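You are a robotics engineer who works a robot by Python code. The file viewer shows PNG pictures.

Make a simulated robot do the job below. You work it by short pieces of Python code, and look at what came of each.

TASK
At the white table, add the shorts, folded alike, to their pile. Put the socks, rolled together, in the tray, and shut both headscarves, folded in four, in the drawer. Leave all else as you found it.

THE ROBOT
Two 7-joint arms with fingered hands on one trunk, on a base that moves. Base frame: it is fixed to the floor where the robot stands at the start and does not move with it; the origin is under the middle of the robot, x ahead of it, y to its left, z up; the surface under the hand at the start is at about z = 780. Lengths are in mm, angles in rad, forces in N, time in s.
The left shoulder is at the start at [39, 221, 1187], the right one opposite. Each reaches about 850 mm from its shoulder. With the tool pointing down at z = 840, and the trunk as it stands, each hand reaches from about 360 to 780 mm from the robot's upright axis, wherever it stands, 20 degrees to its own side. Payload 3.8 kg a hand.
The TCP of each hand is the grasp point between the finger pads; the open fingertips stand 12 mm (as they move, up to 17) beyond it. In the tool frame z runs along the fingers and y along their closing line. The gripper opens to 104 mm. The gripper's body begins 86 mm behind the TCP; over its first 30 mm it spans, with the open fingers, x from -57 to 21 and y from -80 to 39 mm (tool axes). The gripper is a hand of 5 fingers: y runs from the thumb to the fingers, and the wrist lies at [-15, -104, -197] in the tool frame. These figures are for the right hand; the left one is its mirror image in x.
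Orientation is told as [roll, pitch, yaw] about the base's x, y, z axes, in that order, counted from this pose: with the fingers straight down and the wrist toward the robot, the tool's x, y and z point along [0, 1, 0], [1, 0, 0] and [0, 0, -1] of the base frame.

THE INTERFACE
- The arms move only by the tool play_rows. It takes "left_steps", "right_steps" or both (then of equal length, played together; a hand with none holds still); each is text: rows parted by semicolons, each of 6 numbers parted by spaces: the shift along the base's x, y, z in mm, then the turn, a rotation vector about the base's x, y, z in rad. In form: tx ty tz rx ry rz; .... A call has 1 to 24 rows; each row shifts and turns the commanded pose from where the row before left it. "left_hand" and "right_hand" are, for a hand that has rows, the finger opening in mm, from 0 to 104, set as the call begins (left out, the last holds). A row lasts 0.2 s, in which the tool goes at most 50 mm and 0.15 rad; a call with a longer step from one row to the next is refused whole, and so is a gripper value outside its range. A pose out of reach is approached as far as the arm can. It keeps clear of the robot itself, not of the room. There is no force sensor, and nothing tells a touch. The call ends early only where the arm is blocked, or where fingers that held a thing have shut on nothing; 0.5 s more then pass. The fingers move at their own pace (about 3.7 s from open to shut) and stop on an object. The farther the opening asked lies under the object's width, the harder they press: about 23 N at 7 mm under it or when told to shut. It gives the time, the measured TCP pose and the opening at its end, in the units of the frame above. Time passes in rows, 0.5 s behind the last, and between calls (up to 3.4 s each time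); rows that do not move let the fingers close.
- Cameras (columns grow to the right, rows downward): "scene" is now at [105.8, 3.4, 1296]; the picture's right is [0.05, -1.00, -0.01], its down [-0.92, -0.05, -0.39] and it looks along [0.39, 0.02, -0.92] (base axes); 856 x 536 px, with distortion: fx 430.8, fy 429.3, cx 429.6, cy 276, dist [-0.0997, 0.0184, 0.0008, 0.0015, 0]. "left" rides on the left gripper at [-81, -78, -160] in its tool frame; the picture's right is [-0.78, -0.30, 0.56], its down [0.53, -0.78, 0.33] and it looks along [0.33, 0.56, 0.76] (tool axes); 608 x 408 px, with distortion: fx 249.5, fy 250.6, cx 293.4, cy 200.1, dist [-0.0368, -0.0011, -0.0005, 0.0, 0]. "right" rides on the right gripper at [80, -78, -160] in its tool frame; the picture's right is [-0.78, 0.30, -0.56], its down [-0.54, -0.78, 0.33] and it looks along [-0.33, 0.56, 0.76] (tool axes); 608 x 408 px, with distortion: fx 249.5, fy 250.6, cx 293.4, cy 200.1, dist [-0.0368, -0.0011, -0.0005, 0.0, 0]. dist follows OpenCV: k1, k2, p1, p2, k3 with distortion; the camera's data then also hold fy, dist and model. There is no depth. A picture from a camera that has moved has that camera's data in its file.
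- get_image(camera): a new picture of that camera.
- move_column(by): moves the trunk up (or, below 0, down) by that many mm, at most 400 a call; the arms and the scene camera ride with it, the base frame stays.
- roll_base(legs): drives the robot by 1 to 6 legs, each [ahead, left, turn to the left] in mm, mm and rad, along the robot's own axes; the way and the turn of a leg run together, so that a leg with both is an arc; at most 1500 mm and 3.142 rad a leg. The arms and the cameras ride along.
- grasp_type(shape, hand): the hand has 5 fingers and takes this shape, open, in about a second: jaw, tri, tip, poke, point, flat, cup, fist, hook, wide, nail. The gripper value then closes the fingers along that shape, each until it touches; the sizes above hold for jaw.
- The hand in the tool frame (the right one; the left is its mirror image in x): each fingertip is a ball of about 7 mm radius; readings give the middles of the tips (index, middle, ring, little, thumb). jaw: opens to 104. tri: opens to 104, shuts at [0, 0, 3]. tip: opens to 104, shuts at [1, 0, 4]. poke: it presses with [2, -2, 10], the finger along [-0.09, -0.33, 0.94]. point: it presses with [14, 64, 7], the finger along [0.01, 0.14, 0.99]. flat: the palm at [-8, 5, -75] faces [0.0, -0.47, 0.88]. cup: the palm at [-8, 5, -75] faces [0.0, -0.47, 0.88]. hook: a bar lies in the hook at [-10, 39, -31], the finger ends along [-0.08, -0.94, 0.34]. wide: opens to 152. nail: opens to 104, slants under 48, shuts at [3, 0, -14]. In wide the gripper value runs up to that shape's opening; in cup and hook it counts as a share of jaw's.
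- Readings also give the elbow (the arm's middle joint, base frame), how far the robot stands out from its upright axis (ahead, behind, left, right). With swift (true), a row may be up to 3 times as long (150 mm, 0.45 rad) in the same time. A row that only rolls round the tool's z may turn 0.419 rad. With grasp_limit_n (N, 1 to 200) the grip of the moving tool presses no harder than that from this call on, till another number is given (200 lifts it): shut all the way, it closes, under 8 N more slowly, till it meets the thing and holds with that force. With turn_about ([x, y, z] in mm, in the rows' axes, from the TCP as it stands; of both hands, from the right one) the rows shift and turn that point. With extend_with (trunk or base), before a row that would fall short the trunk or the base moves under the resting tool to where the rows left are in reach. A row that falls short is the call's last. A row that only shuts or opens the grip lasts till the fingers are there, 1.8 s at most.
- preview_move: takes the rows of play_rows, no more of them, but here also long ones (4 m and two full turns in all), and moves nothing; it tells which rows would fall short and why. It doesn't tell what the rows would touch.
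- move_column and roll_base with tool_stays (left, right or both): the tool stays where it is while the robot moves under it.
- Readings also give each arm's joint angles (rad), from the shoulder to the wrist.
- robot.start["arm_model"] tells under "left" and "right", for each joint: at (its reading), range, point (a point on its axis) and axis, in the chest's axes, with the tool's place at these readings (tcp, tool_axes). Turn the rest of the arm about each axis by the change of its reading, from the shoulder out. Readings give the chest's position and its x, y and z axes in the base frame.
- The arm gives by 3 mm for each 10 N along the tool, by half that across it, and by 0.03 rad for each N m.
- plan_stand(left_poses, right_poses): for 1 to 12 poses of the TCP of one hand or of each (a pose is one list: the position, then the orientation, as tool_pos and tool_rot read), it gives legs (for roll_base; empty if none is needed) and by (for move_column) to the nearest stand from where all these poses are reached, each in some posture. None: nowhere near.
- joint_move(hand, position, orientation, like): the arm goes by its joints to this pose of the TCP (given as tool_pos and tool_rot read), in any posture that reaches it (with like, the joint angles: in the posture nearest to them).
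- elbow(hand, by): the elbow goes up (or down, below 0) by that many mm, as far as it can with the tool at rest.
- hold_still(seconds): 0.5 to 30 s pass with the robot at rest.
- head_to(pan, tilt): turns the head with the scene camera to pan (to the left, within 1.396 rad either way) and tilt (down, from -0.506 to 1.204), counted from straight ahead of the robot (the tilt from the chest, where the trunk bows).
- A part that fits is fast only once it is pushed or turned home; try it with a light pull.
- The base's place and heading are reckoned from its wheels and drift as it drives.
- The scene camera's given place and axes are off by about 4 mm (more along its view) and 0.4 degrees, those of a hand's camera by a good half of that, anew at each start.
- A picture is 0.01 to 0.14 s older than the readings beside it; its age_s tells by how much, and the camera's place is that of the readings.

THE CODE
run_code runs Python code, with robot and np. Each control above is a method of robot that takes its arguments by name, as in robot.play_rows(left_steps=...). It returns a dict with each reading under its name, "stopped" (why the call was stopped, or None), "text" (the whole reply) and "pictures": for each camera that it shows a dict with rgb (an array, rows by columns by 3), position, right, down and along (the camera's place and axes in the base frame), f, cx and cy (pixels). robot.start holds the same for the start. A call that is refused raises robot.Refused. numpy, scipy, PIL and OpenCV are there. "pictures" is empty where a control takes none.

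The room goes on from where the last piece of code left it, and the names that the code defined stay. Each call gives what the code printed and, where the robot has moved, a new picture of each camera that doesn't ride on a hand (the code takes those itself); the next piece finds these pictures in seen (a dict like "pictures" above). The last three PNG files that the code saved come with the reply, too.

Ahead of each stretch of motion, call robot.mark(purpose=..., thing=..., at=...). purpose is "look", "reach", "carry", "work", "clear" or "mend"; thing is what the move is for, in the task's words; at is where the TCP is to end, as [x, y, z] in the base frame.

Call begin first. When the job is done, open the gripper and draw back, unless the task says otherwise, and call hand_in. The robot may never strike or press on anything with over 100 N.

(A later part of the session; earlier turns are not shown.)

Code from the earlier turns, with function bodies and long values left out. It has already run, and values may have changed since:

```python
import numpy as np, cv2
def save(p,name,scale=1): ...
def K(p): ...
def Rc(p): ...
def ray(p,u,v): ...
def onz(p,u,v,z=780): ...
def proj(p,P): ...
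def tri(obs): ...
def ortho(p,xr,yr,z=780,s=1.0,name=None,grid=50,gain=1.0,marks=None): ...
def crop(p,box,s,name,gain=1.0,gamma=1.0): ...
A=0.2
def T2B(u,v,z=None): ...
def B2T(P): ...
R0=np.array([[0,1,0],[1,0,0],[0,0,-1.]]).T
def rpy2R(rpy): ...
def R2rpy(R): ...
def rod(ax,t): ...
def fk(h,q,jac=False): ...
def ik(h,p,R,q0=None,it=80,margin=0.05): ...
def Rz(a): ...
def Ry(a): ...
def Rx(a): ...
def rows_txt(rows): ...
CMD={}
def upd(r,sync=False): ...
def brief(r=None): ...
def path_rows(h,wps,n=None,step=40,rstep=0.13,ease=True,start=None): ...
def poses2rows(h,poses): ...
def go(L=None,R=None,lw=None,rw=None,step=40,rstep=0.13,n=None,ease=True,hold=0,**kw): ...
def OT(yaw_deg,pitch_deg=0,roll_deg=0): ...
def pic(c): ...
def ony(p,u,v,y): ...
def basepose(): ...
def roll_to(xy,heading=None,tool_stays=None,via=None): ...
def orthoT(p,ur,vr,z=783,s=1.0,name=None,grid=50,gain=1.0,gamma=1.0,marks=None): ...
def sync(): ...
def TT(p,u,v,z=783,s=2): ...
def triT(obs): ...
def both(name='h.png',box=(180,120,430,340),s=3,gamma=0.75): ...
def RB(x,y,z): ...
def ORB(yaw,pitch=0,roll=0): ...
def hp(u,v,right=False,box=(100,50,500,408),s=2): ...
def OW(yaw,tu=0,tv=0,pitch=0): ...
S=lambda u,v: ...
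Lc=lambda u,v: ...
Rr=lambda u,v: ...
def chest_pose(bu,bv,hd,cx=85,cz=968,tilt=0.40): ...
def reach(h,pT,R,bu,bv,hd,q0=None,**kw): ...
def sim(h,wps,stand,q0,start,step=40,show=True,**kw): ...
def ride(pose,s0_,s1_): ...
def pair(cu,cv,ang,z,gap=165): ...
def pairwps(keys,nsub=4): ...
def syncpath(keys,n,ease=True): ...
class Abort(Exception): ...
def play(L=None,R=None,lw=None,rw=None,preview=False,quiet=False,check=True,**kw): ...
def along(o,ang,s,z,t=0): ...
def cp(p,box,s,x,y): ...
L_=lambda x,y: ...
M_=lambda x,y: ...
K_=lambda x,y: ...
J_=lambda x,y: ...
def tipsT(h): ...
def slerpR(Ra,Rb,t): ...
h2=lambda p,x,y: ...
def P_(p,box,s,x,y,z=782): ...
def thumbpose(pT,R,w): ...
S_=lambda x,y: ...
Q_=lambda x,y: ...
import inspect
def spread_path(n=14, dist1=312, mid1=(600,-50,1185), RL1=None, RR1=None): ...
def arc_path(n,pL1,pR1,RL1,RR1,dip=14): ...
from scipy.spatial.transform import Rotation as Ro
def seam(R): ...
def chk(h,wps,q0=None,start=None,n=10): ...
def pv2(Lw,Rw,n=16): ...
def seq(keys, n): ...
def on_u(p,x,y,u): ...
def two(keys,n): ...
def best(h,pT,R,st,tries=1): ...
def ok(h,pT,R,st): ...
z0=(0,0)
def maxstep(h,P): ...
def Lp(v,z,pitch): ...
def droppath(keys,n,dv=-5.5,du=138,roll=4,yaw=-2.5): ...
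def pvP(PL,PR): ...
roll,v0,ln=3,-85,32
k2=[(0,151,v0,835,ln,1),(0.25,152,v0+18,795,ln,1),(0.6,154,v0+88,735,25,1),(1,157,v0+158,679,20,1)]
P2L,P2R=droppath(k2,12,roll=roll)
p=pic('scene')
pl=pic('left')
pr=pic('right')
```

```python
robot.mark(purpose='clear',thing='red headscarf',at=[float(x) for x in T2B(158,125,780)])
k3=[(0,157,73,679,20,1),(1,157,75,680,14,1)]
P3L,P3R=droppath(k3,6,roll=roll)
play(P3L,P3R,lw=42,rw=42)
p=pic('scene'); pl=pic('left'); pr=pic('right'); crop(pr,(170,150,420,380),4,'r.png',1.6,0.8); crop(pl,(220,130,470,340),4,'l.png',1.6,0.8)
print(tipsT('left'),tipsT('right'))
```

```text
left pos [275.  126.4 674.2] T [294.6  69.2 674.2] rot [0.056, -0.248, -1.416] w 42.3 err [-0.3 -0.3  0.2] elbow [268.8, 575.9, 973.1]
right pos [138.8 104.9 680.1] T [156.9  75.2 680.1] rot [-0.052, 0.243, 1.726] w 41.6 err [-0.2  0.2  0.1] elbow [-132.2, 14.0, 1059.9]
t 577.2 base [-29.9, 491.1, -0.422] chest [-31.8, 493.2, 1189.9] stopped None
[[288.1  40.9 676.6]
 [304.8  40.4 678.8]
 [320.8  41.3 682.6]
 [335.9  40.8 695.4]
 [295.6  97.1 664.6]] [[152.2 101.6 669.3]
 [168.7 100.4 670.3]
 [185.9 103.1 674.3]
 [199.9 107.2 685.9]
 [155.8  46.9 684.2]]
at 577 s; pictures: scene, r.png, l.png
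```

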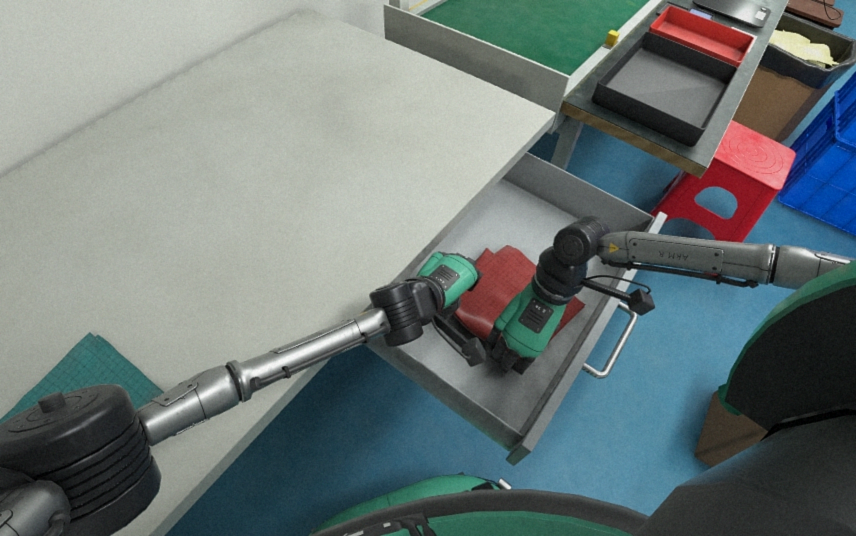

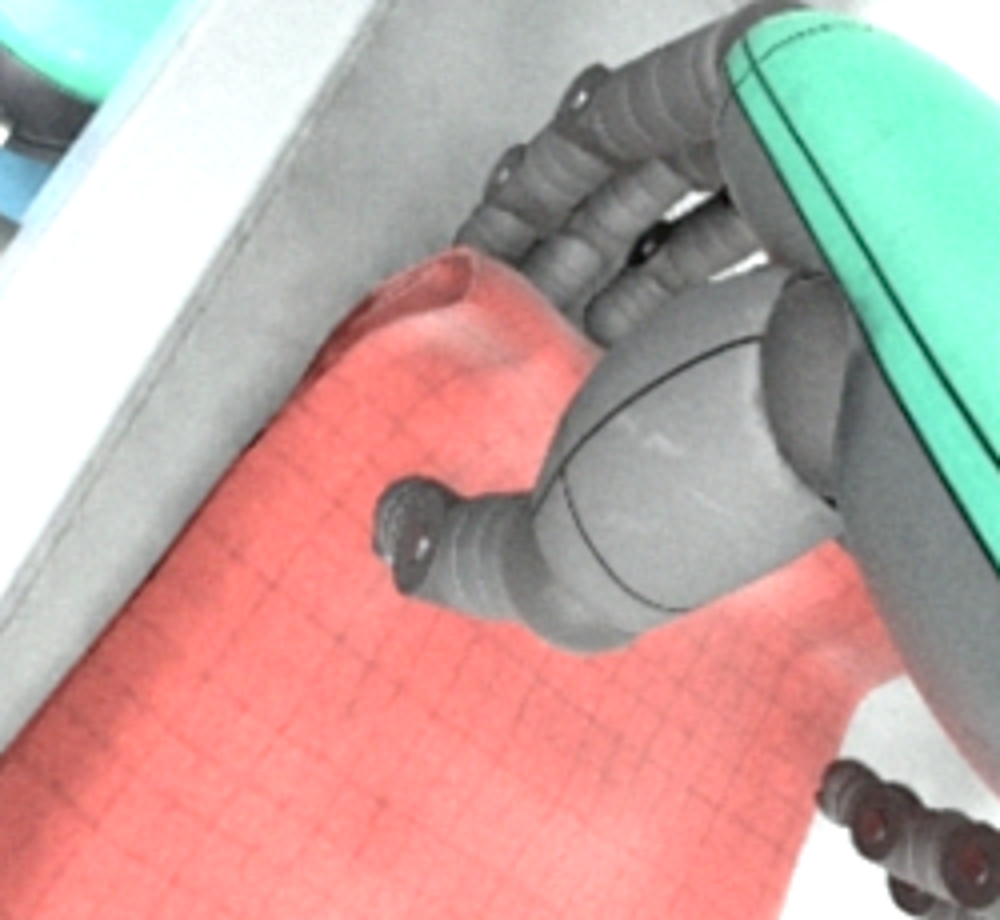

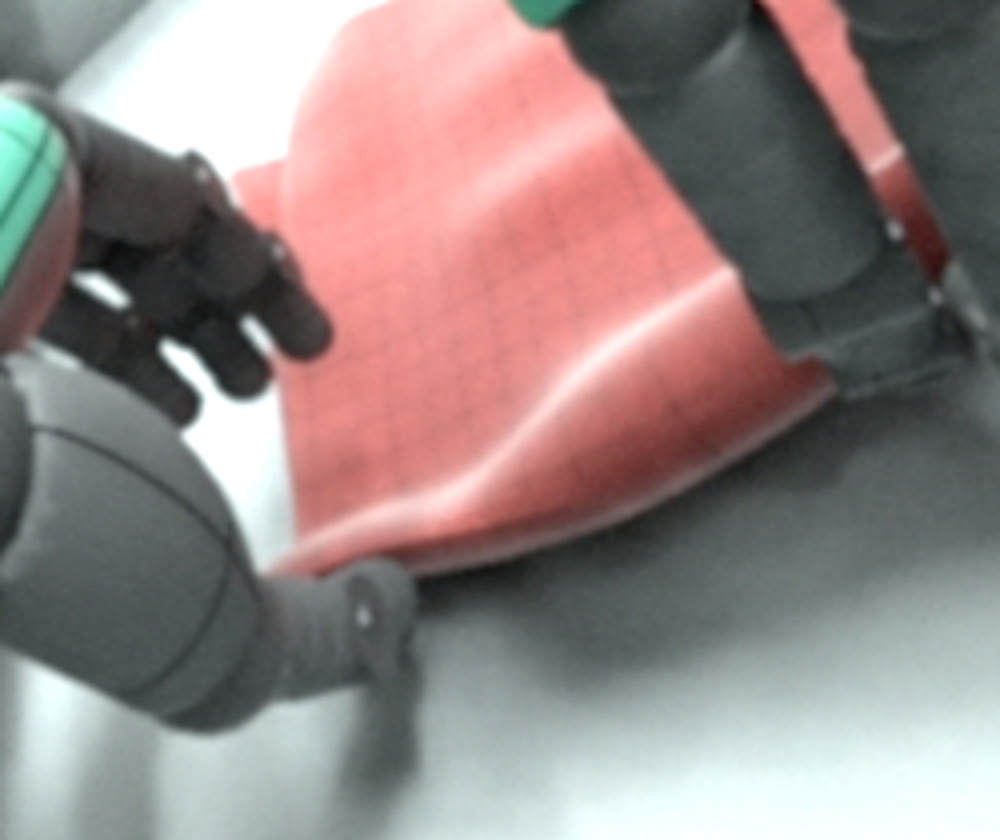

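```python
k4=[(0,157,75,680,14,1),(0.3,158,102,679,4,1),(0.55,159,127,682,-2,1),(0.7,159,133,705,-2,1),(1,162,135,800,0,1)]
P4L,P4R=droppath(k4,12,roll=roll)
print(maxstep('left',P4L))
play(P4L,P4R)
p=pic('scene'); pl=pic('left'); pr=pic('right'); save(pr,'r.png',1.6); save(pl,'l.png',1.6)
orthoT(p,(60,400),(-160,230),657,2.6,'o.png',50,1.3,0.8)
```

```text
(np.float64(26.2), np.float64(0.052))
left pos [268.1 186.2 795.3] T [299.7 129.2 795.3] rot [0.052, 0.002, -1.414] w 42.3 err [-0.2 -0.3  1.3] elbow [341.8, 603.1, 1047.9]
right pos [131.9 165.3 800.1] T [162.1 135.8 800.1] rot [-0.052, 0.002, 1.726] w 41.6 err [-0.1  0.8  0.1] elbow [-152.0, -0.0, 1108.0]
t 580.1 base [-29.9, 491.1, -0.422] chest [-31.9, 493.3, 1189.9] stopped None
at 580 s; pictures: scene, r.png, l.png, o.png
```

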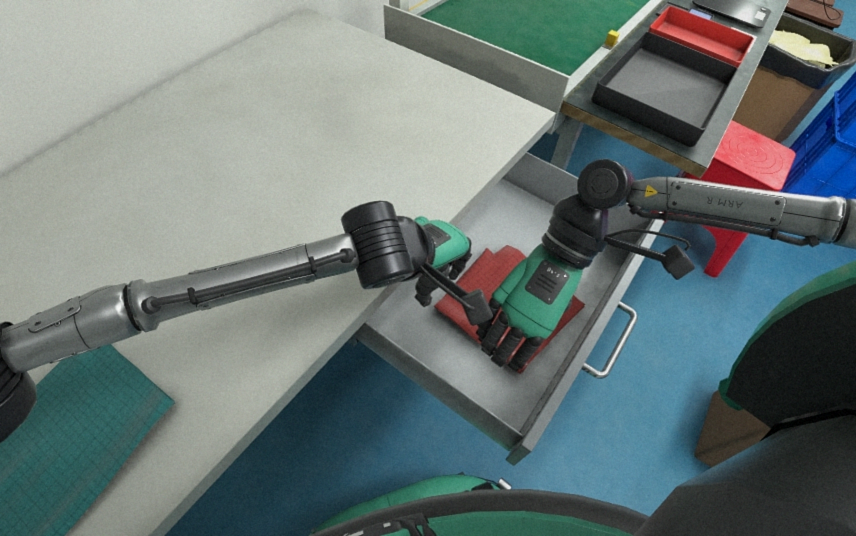

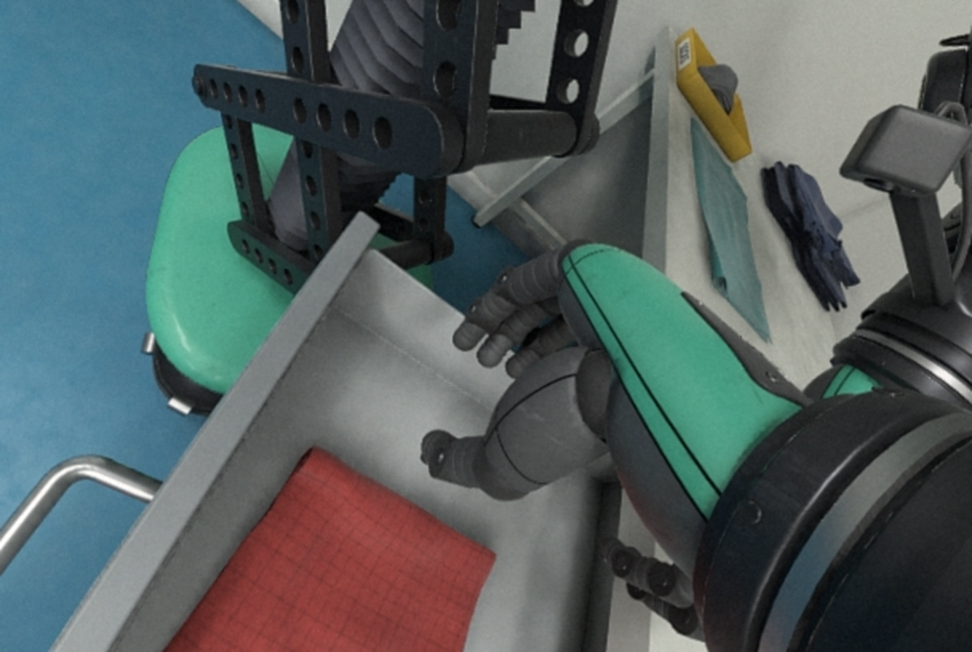

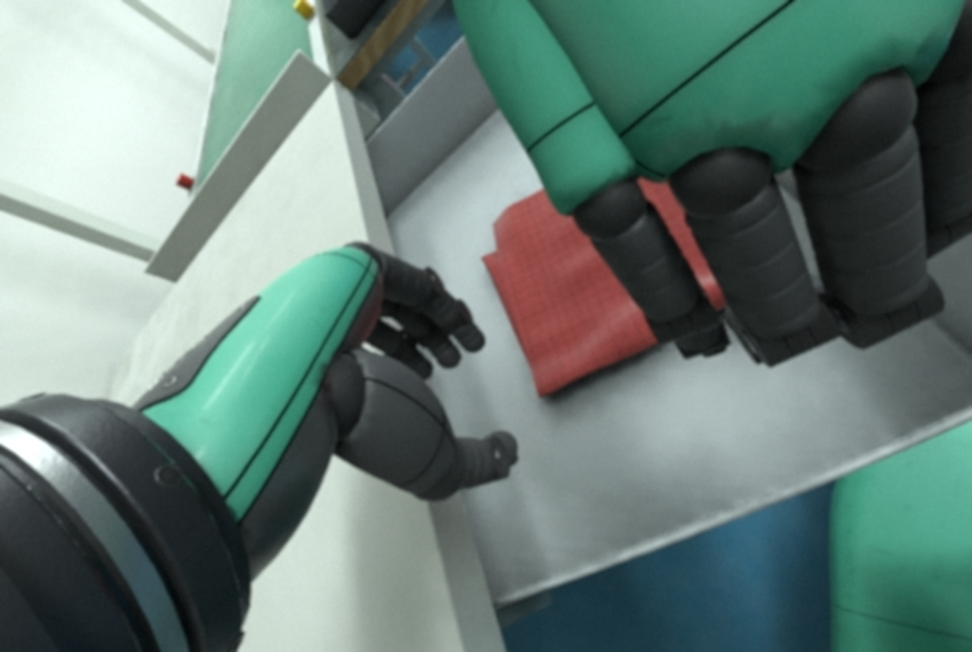

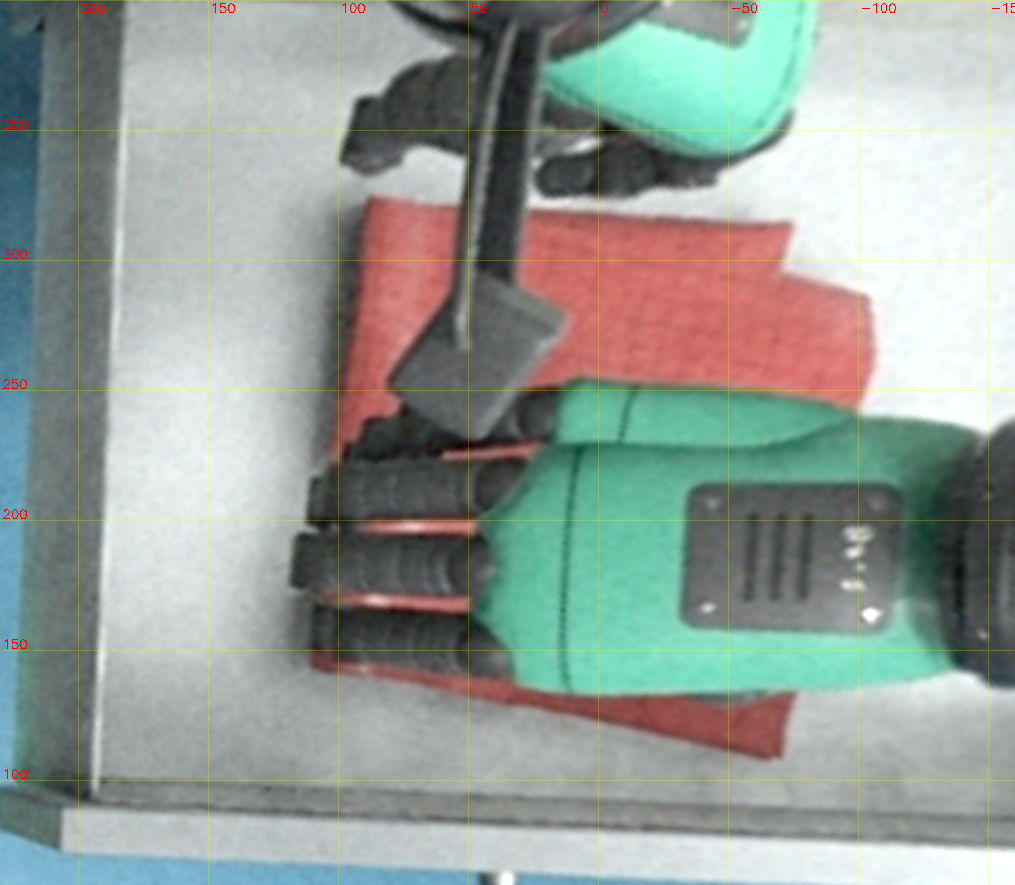

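```python
orthoT(pl,(60,400),(-160,230),652,2.6,'o2.png',50,1.3,0.9)
orthoT(pr,(60,400),(-160,230),660,2.6,'o1.png',50,1.4,0.8)
crop(pl,(285,105,365,185),11,'l.png',1.4,0.9)
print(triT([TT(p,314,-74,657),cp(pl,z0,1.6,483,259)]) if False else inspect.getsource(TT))
```

```text
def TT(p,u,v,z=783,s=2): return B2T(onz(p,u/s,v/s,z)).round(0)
at 580 s; pictures: o2.png, o1.png, l.png
```

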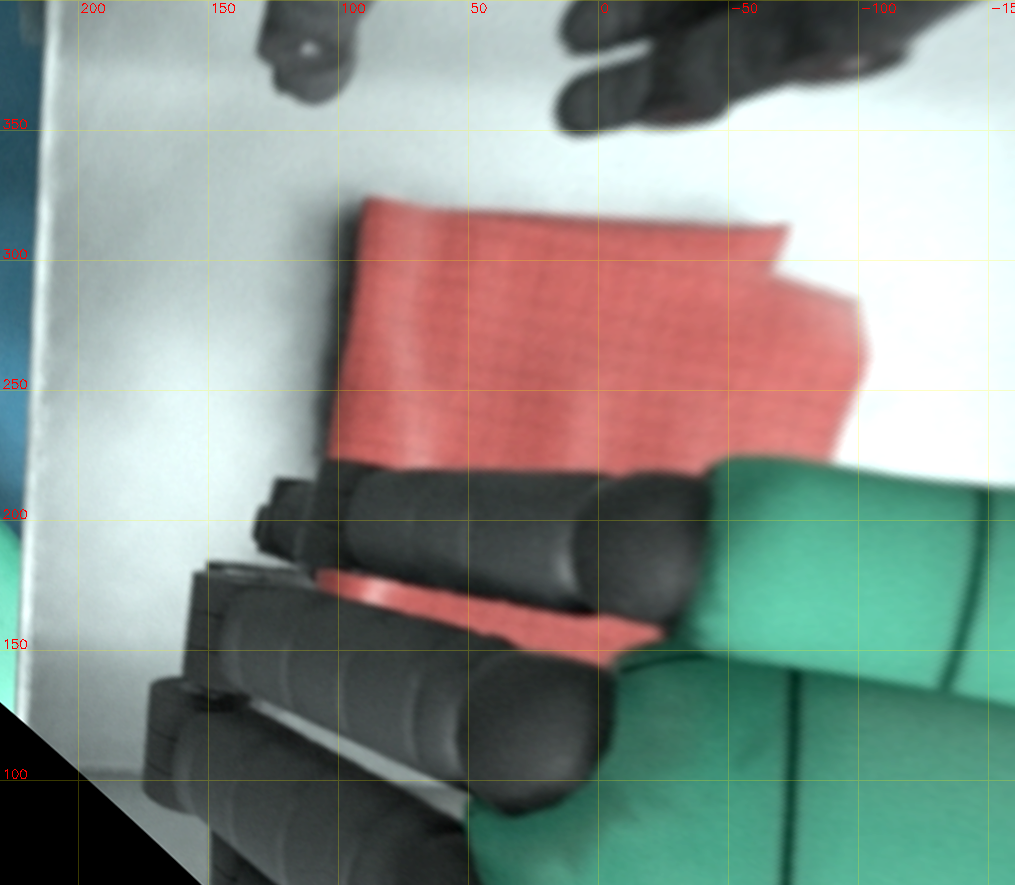

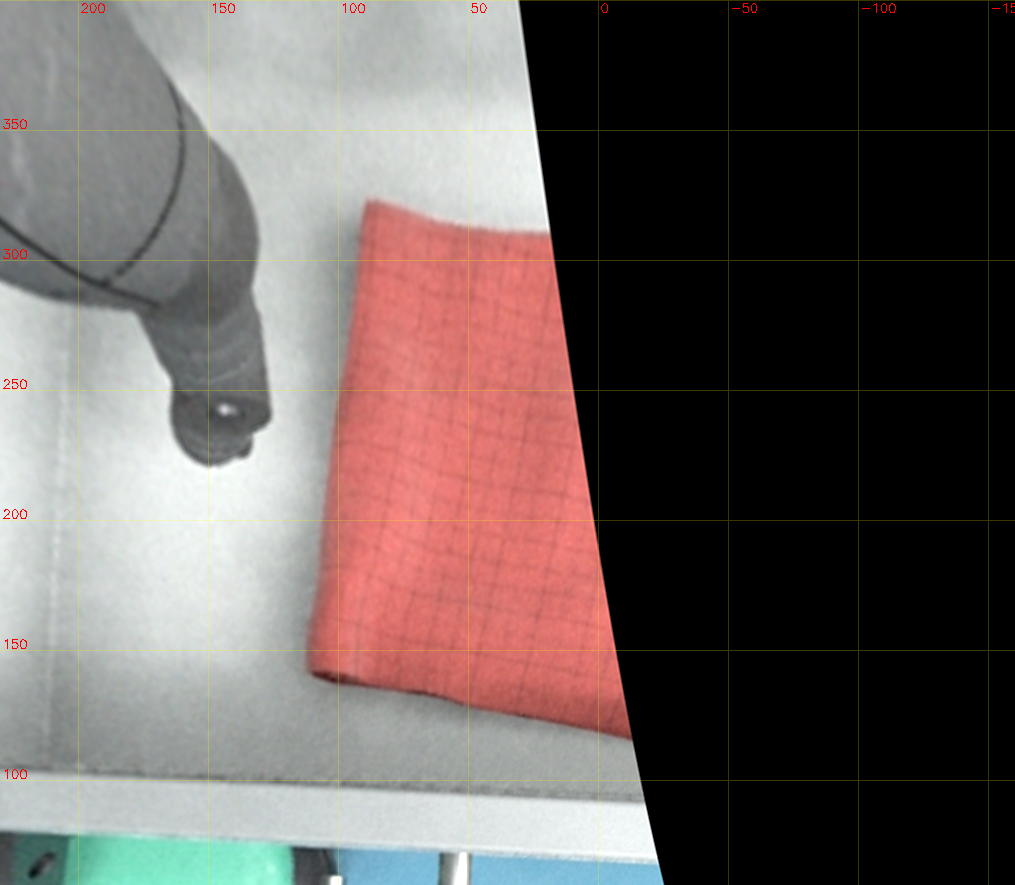

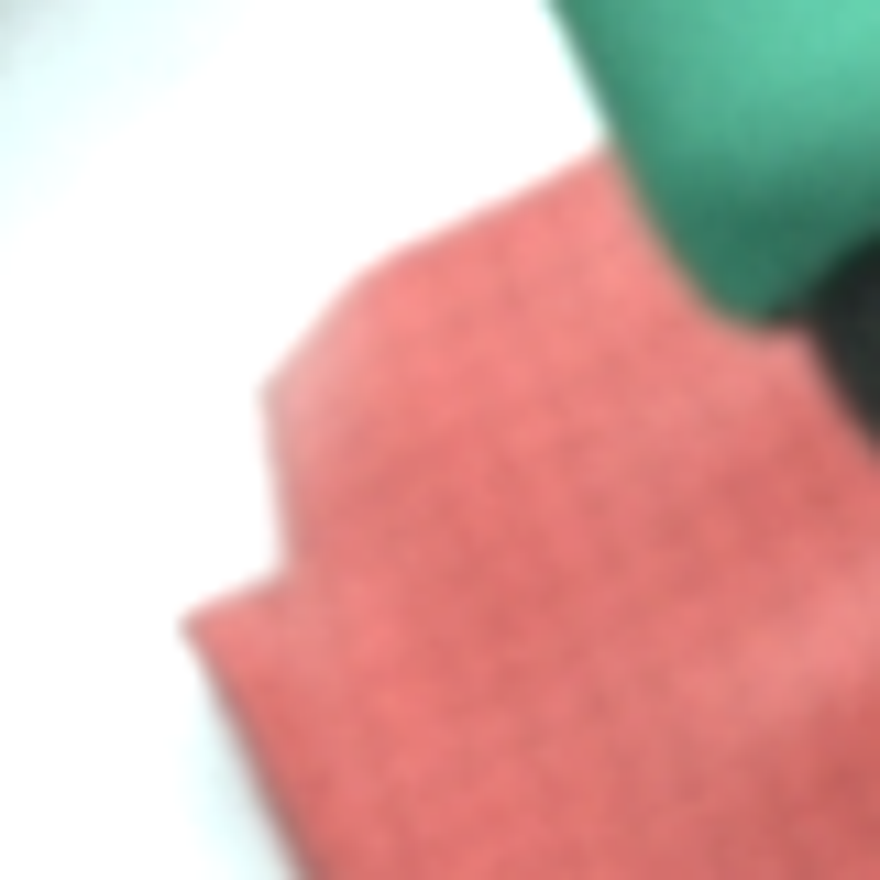

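```python
for st in [(100,500,10),(100,540,5),(100,560,0)]:
    print(st,best('left',(620,647,786),OT(-88,1,0),st),best('right',(490,643,790),OT(92,1,0),st))
```

```text
(100, 500, 10) (np.float64(0.8), [1.09, 0.4, -1.16, 1.03, -1.46, 1.2, 1.82], [323.0, 853.0, 1043.0], 570) (np.float64(0.84), [0.93, 0.45, -1.28, 1.68, 1.14, -0.94, -0.38], [400.0, 226.0, 1006.0], 459)
(100, 540, 5) (np.float64(0.88), [1.06, 0.48, -1.17, 1.17, -1.48, 1.13, 1.95], [338.0, 894.0, 1040.0], 551) (np.float64(0.82), [0.91, 0.46, -1.27, 1.69, 1.19, -0.96, -0.48], [372.0, 237.0, 1005.0], 456)
(100, 560, 0) (np.float64(0.93), [1.02, 0.59, -1.16, 1.28, -1.49, 1.08, 2.03], [352.0, 921.0, 1040.0], 533) (np.float64(0.81), [0.92, 0.41, -1.27, 1.65, 1.23, -0.99, -0.57], [349.0, 248.0, 1002.0], 464)
at 580 s; pictures: none, as the robot has not moved
```

```python
robot.mark(purpose='reach',thing='teal headscarf',at=[float(x) for x in T2B(490,643,792)])
go(L=[(T2B(330,150,885),OT(-100,2,0))],R=[(T2B(180,130,890),OT(78,2,0))],lw=78,rw=78,n=5,quiet=True)
roll_to(T2B(100,530,0)[:2],heading=A+np.radians(5)); sync()
r=robot.head_to(pan=0.1,tilt=0.95); upd(r); sync()
bp=basepose(); bT=B2T(np.r_[bp[:2],0]); hdT=np.degrees(bp[2]-A); print(bT,hdT)
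p=pic('scene'); save(p,'s.png',1.5)
orthoT(p,(380,720),(350,900),783,2,'o.png',50,1.2,0.9)
```

```text
left pos [419.8 544.1 886.1] T [519.5 449.9 886.1] rot [-0.002, -0.035, -0.827] w 78.4 err [-0.5 -5.8  1.1] elbow [192.8, 923.0, 1096.0]
right pos [344.  413.9 889.7] T [419.4 337.3 889.7] rot [0.0, -0.035, 2.278] w 78.8 err [-1.7 -4.3 -0.3] elbow [226.1, 84.8, 1137.1]
t 584.1 base [-6.6, 544.7, 0.301] chest [-10.2, 540.9, 1190.2] stopped None
[101.766612   535.25148919   0.        ] 5.786873730821314
at 585 s; pictures: scene, s.png, o.png
```

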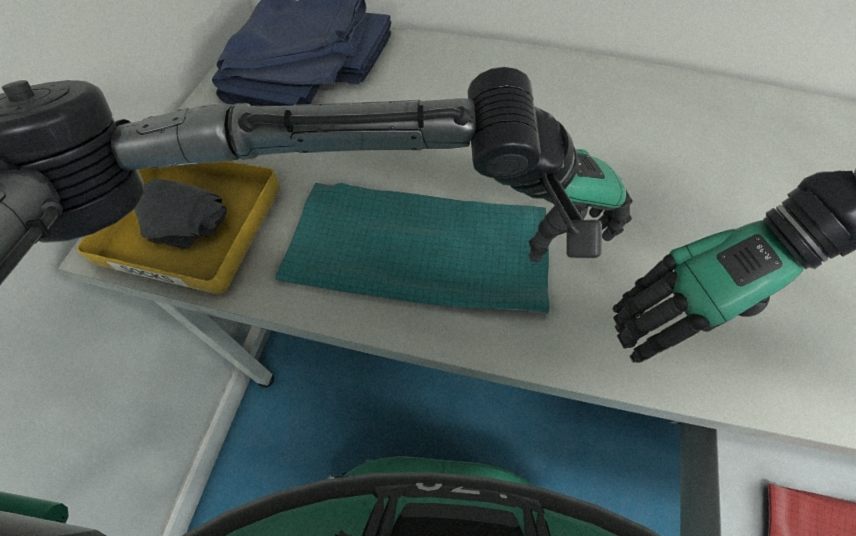

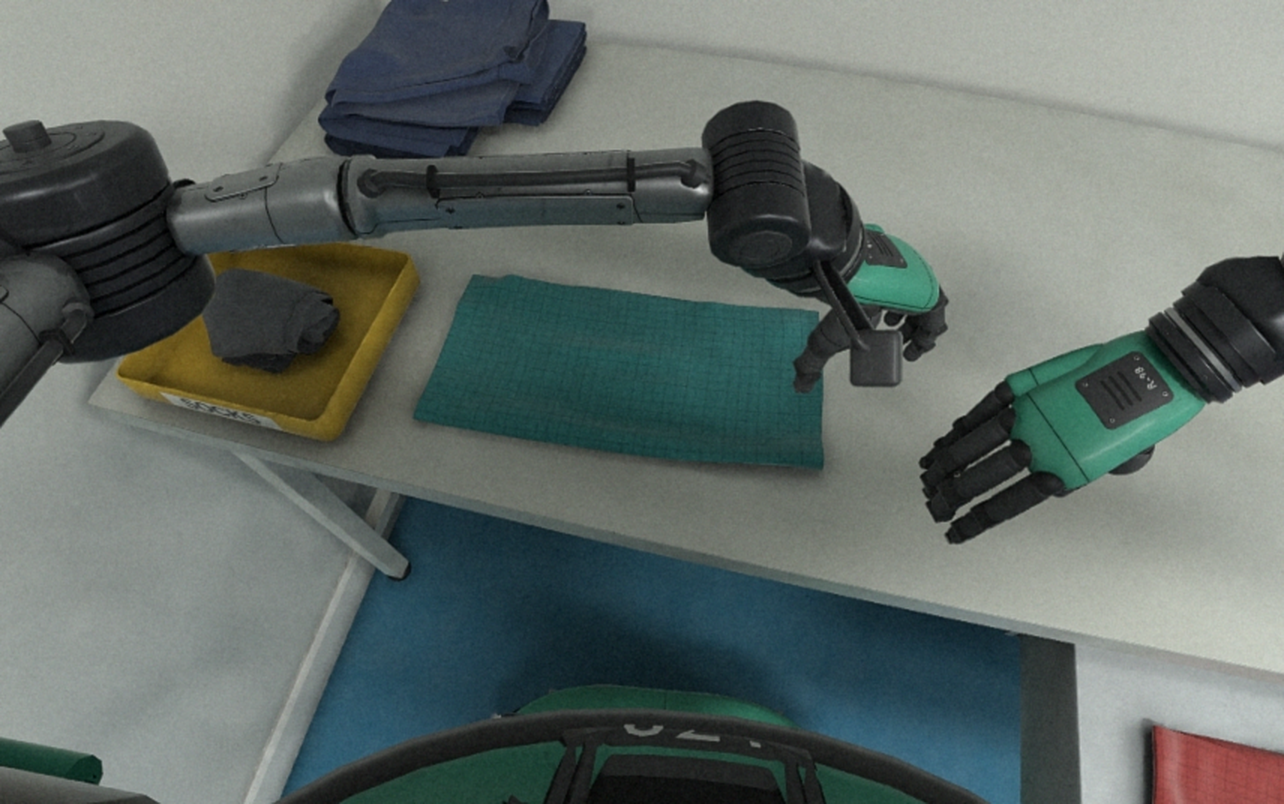

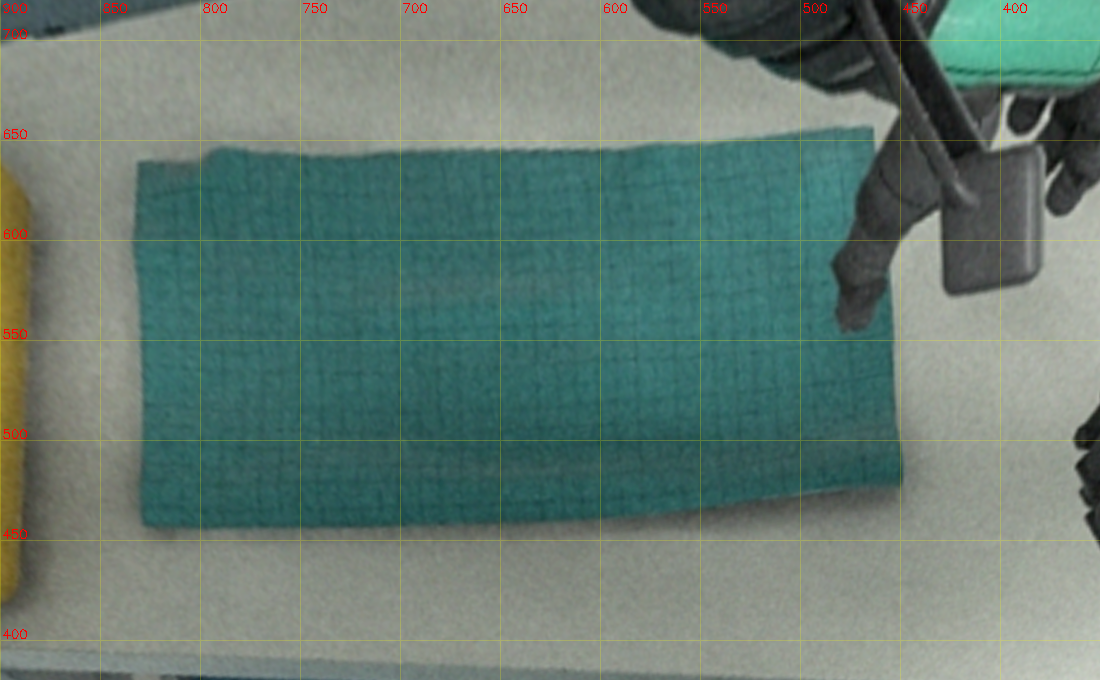

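```python
def rpyT(h):
    Rt=Rz(-A)@CMD[h][1]@R0.T; return np.degrees(Ro.from_matrix(Rt).as_euler('ZYX'))
print(rpyT('left'),rpyT('right'))
yl=rpyT('left')[0]; yr=rpyT('right')[0]
PL=seq([(0,tuple(B2T(CMD['left'][0])),(yl,2,0)),(0.6,(608,600,860),(-82,1,0)),(1,(621,646,803),(-88,0.8,0))],12)
PR=seq([(0,tuple(B2T(CMD['right'][0])),(yr,2,0)),(0.6,(468,565,866),(99,1.5,0)),(1,(485,642,810),(92,1.3,0))],12)
print(maxstep('left',PL),maxstep('right',PR),min(np.linalg.norm(a[0]-b[0]) for a,b in zip(PL,PR)))
play(PL,PR)
p=pic('scene'); pl=pic('left'); pr=pic('right')
orthoT(pr,(380,720),(350,900),786,1.8,'o1.png',50,1.2,0.9)
orthoT(pl,(380,720),(350,900),779,1.8,'o2.png',50,1.2,0.9)
orthoT(p,(380,720),(350,900),783,1.8,'o.png',50,1.2,0.9)
print(tipsT('left'),tipsT('right'))
```

```text
[-58.84276556  -2.00535228  -0.11459156] [ 1.19060630e+02 -2.00535228e+00  1.14591559e-01]
(np.float64(28.4), np.float64(0.066)) (np.float64(36.9), np.float64(0.055)) 136.23876100434853
left pos [479.9 756.8 802.8] T [620.7 646.4 802.8] rot [-0.003, -0.017, -1.335] w 78.4 err [-0.4  0.3 -0.2] elbow [160.0, 949.8, 1071.0]
right pos [347.  726.2 809.6] T [484.4 642.8 809.6] rot [0.005, -0.019, 1.81] w 78.8 err [-0.8  0.6 -0.4] elbow [305.9, 306.0, 987.0]
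t 588.1 base [-6.6, 544.8, 0.301] chest [-9.6, 542.0, 1189.9] stopped None
[[615.8 599.6 799.7]
 [633.7 601.7 800.2]
 [650.  600.8 802.7]
 [665.3 599.6 817.1]
 [619.  693.1 798.7]] [[476.6 688.5 806.5]
 [494.2 689.4 806.7]
 [510.6 690.2 810. ]
 [524.4 692.  824.2]
 [486.  595.9 804.9]]
at 588 s; pictures: scene, o1.png, o2.png, o.png
```

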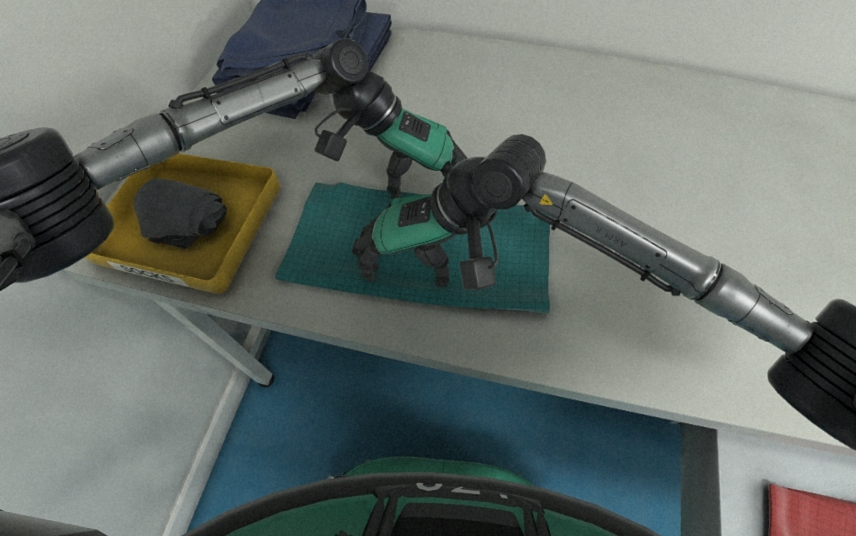

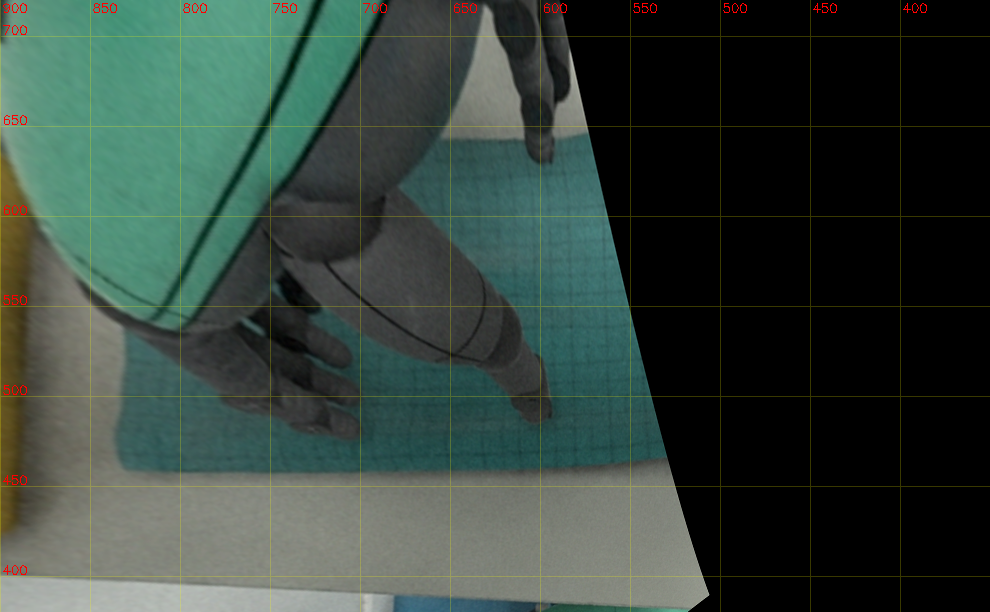

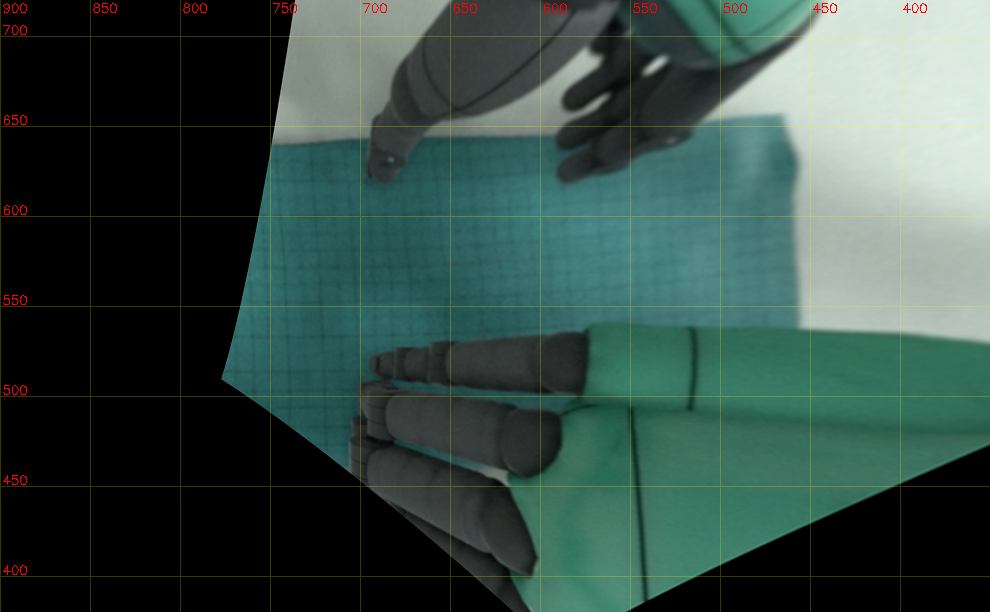

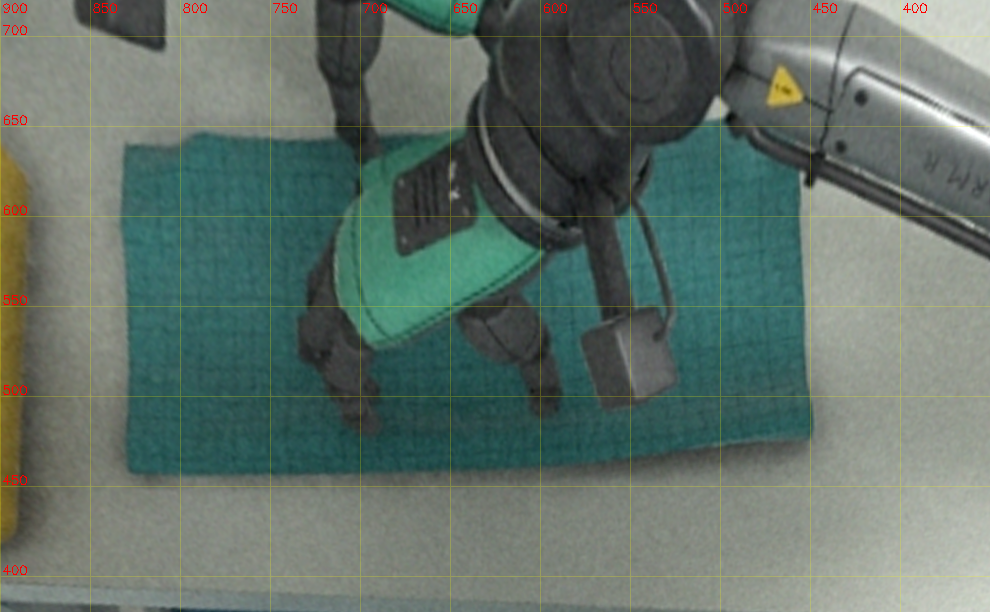

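```python
def Lp(v,z,pitch,u=620): return (T2B(u,v,z),OT(-88,pitch,0))
def Rp(v,z,pitch,u=485): return (T2B(u,v,z),OT(92,pitch,0))
go(L=[Lp(646,785.5,0.5)],R=[Rp(642,792,0.8)],n=3)
print(tipsT('left'),tipsT('right'))
```

```text
left pos [479.8 755.1 789. ] T [620.3 644.7 789. ] rot [0.0, -0.013, -1.335] w 78.4 err [ 0.5 -1.2  3.5] elbow [160.8, 944.1, 1065.1]
right pos [347.2 725.9 793.9] T [484.5 642.5 793.9] rot [0.0, -0.016, 1.81] w 78.8 err [-0.6  0.3  1.9] elbow [301.9, 307.0, 983.0]
t 589.3 base [-6.6, 544.8, 0.301] chest [-10.8, 541.4, 1189.9] stopped None
[[615.4 598.  785.7]
 [633.3 600.  786.3]
 [649.6 599.1 788.8]
 [664.9 597.9 803.2]
 [618.6 691.4 785.1]] [[476.8 688.1 790.6]
 [494.4 689.  790.9]
 [510.8 689.8 794.3]
 [524.5 691.7 808.6]
 [486.1 595.5 789.3]]
at 589 s; pictures: scene
```

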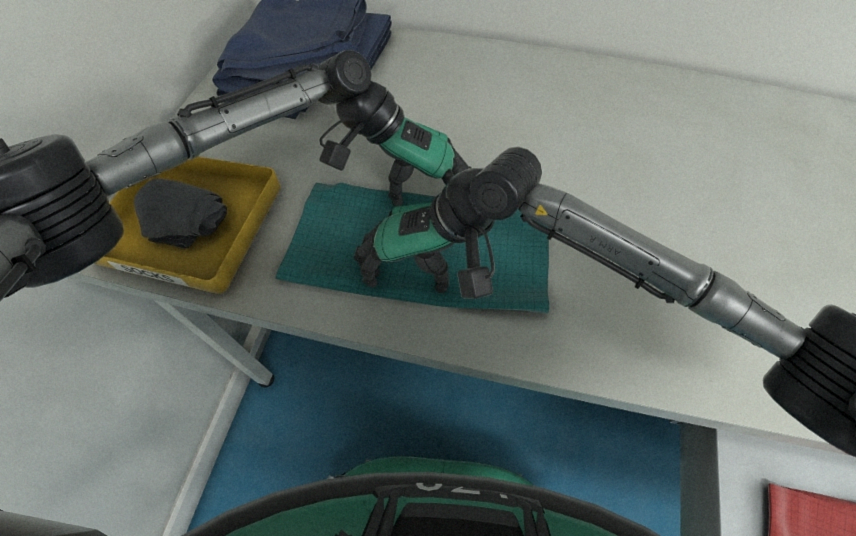

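```python
robot.mark(purpose='work',thing='teal headscarf',at=[float(x) for x in T2B(485,642,792)])
n=7
PL=[Lp(646,785,0.2+0.8*i/n) for i in range(n)]; PR=[Rp(642,790.5,0.6+1.2*i/n) for i in range(n)]
play(PL,PR,lw=42,rw=42)
def look3(ur=(380,720),vr=(350,900)):
    global p,pl,pr
    p=pic('scene'); pl=pic('left'); pr=pic('right')
    orthoT(pr,ur,vr,786,1.8,'o1.png',50,1.3,0.85)
    orthoT(pl,ur,vr,779,1.8,'o2.png',50,1.3,0.85)
    orthoT(p,ur,vr,783,1.8,'o.png',50,1.3,0.85)
    print(tipsT('left'),tipsT('right'))
look3()
```

```text
left pos [480.  754.6 788. ] T [620.3 644.2 788. ] rot [0.002, -0.021, -1.335] w 23.8 err [ 0.7 -1.7  3. ] elbow [160.0, 943.9, 1063.9]
right pos [346.7 726.1 793. ] T [484.  642.7 793. ] rot [-0.002, -0.026, 1.81] w 24.1 err [-1.1  0.5  2.5] elbow [301.0, 306.0, 981.9]
t 591.3 base [-6.6, 544.8, 0.301] chest [-10.7, 541.4, 1189.8] stopped None
[[614.8 630.3 786.1]
 [632.2 627.1 785.5]
 [649.1 631.9 787.6]
 [664.3 630.2 800. ]
 [619.4 657.3 786.5]] [[477.8 658.1 790.1]
 [494.1 661.1 790.1]
 [510.8 659.1 792. ]
 [525.4 660.9 805.2]
 [485.  628.8 791.2]]
at 592 s; pictures: scene, o1.png, o2.png, o.png
```

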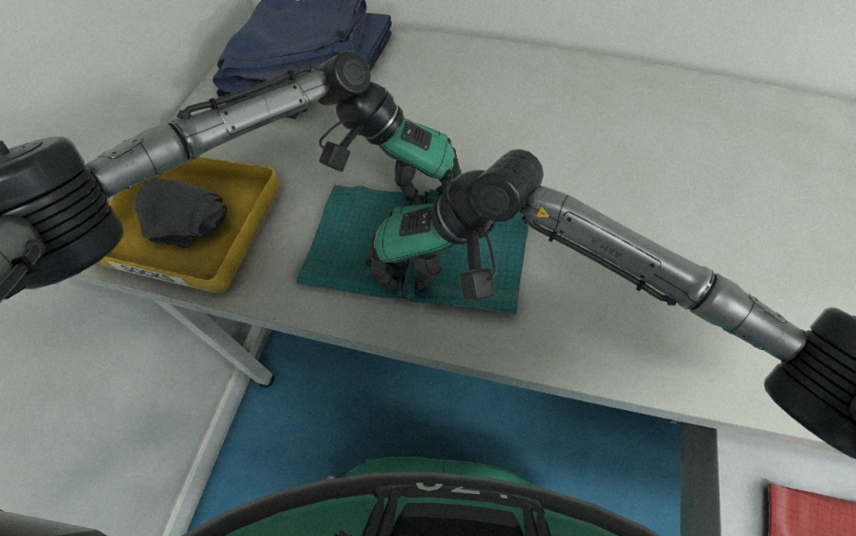

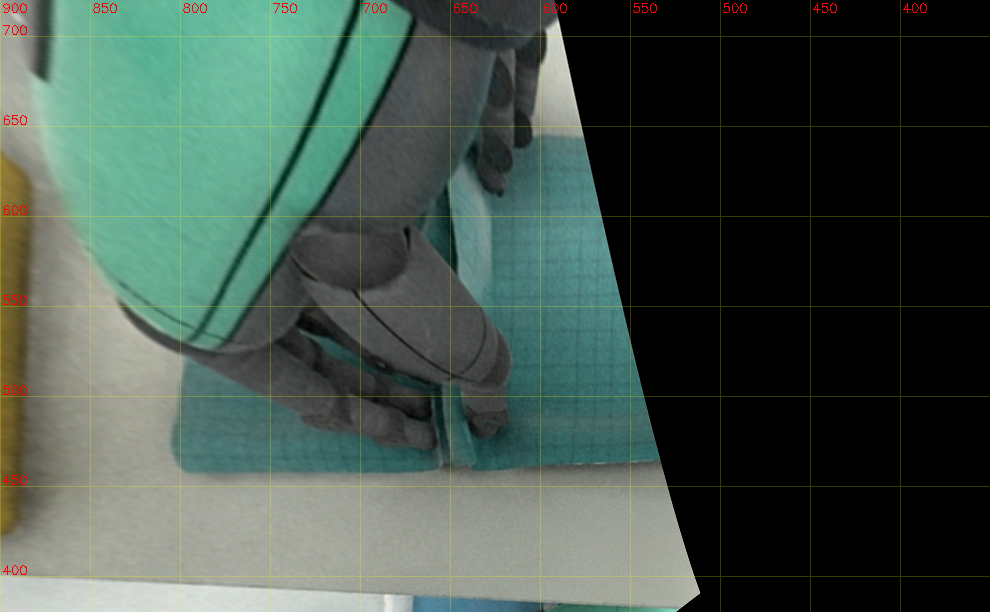

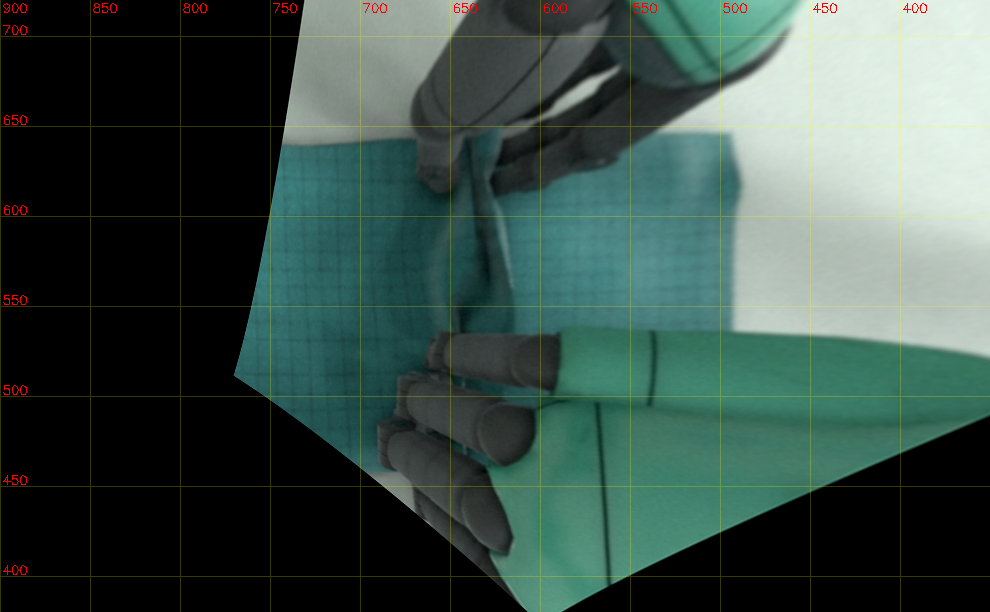

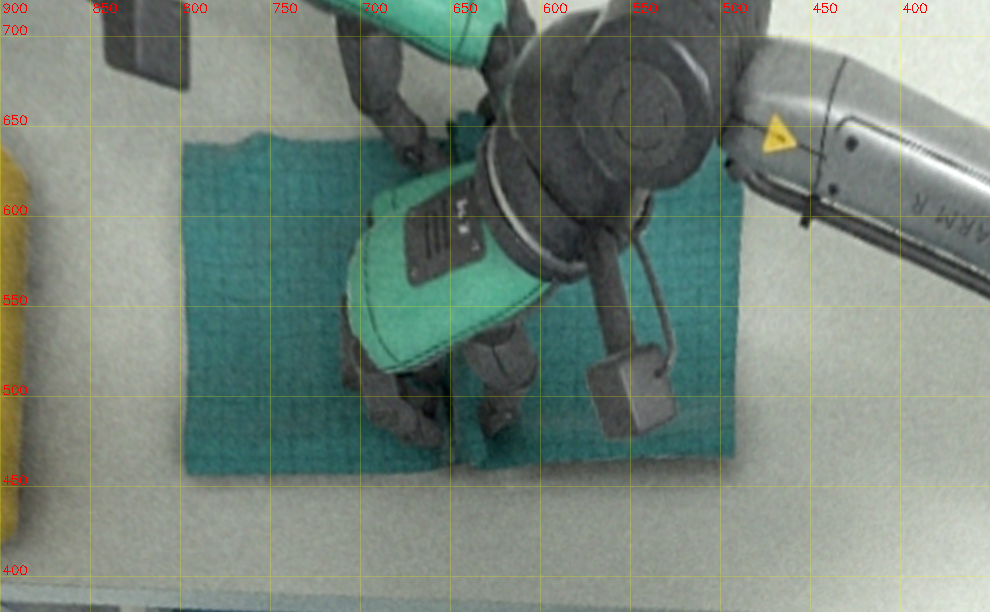

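```python
crop(pr,(230,180,400,340),6.5,'r.png',2.0,0.8)
crop(pl,(250,150,450,330),5.5,'l.png',2.0,0.8)
crop(p,(360,170,480,320),7,'s.png',2.0,0.8)
```

```text
at 592 s; pictures: r.png, l.png, s.png
```

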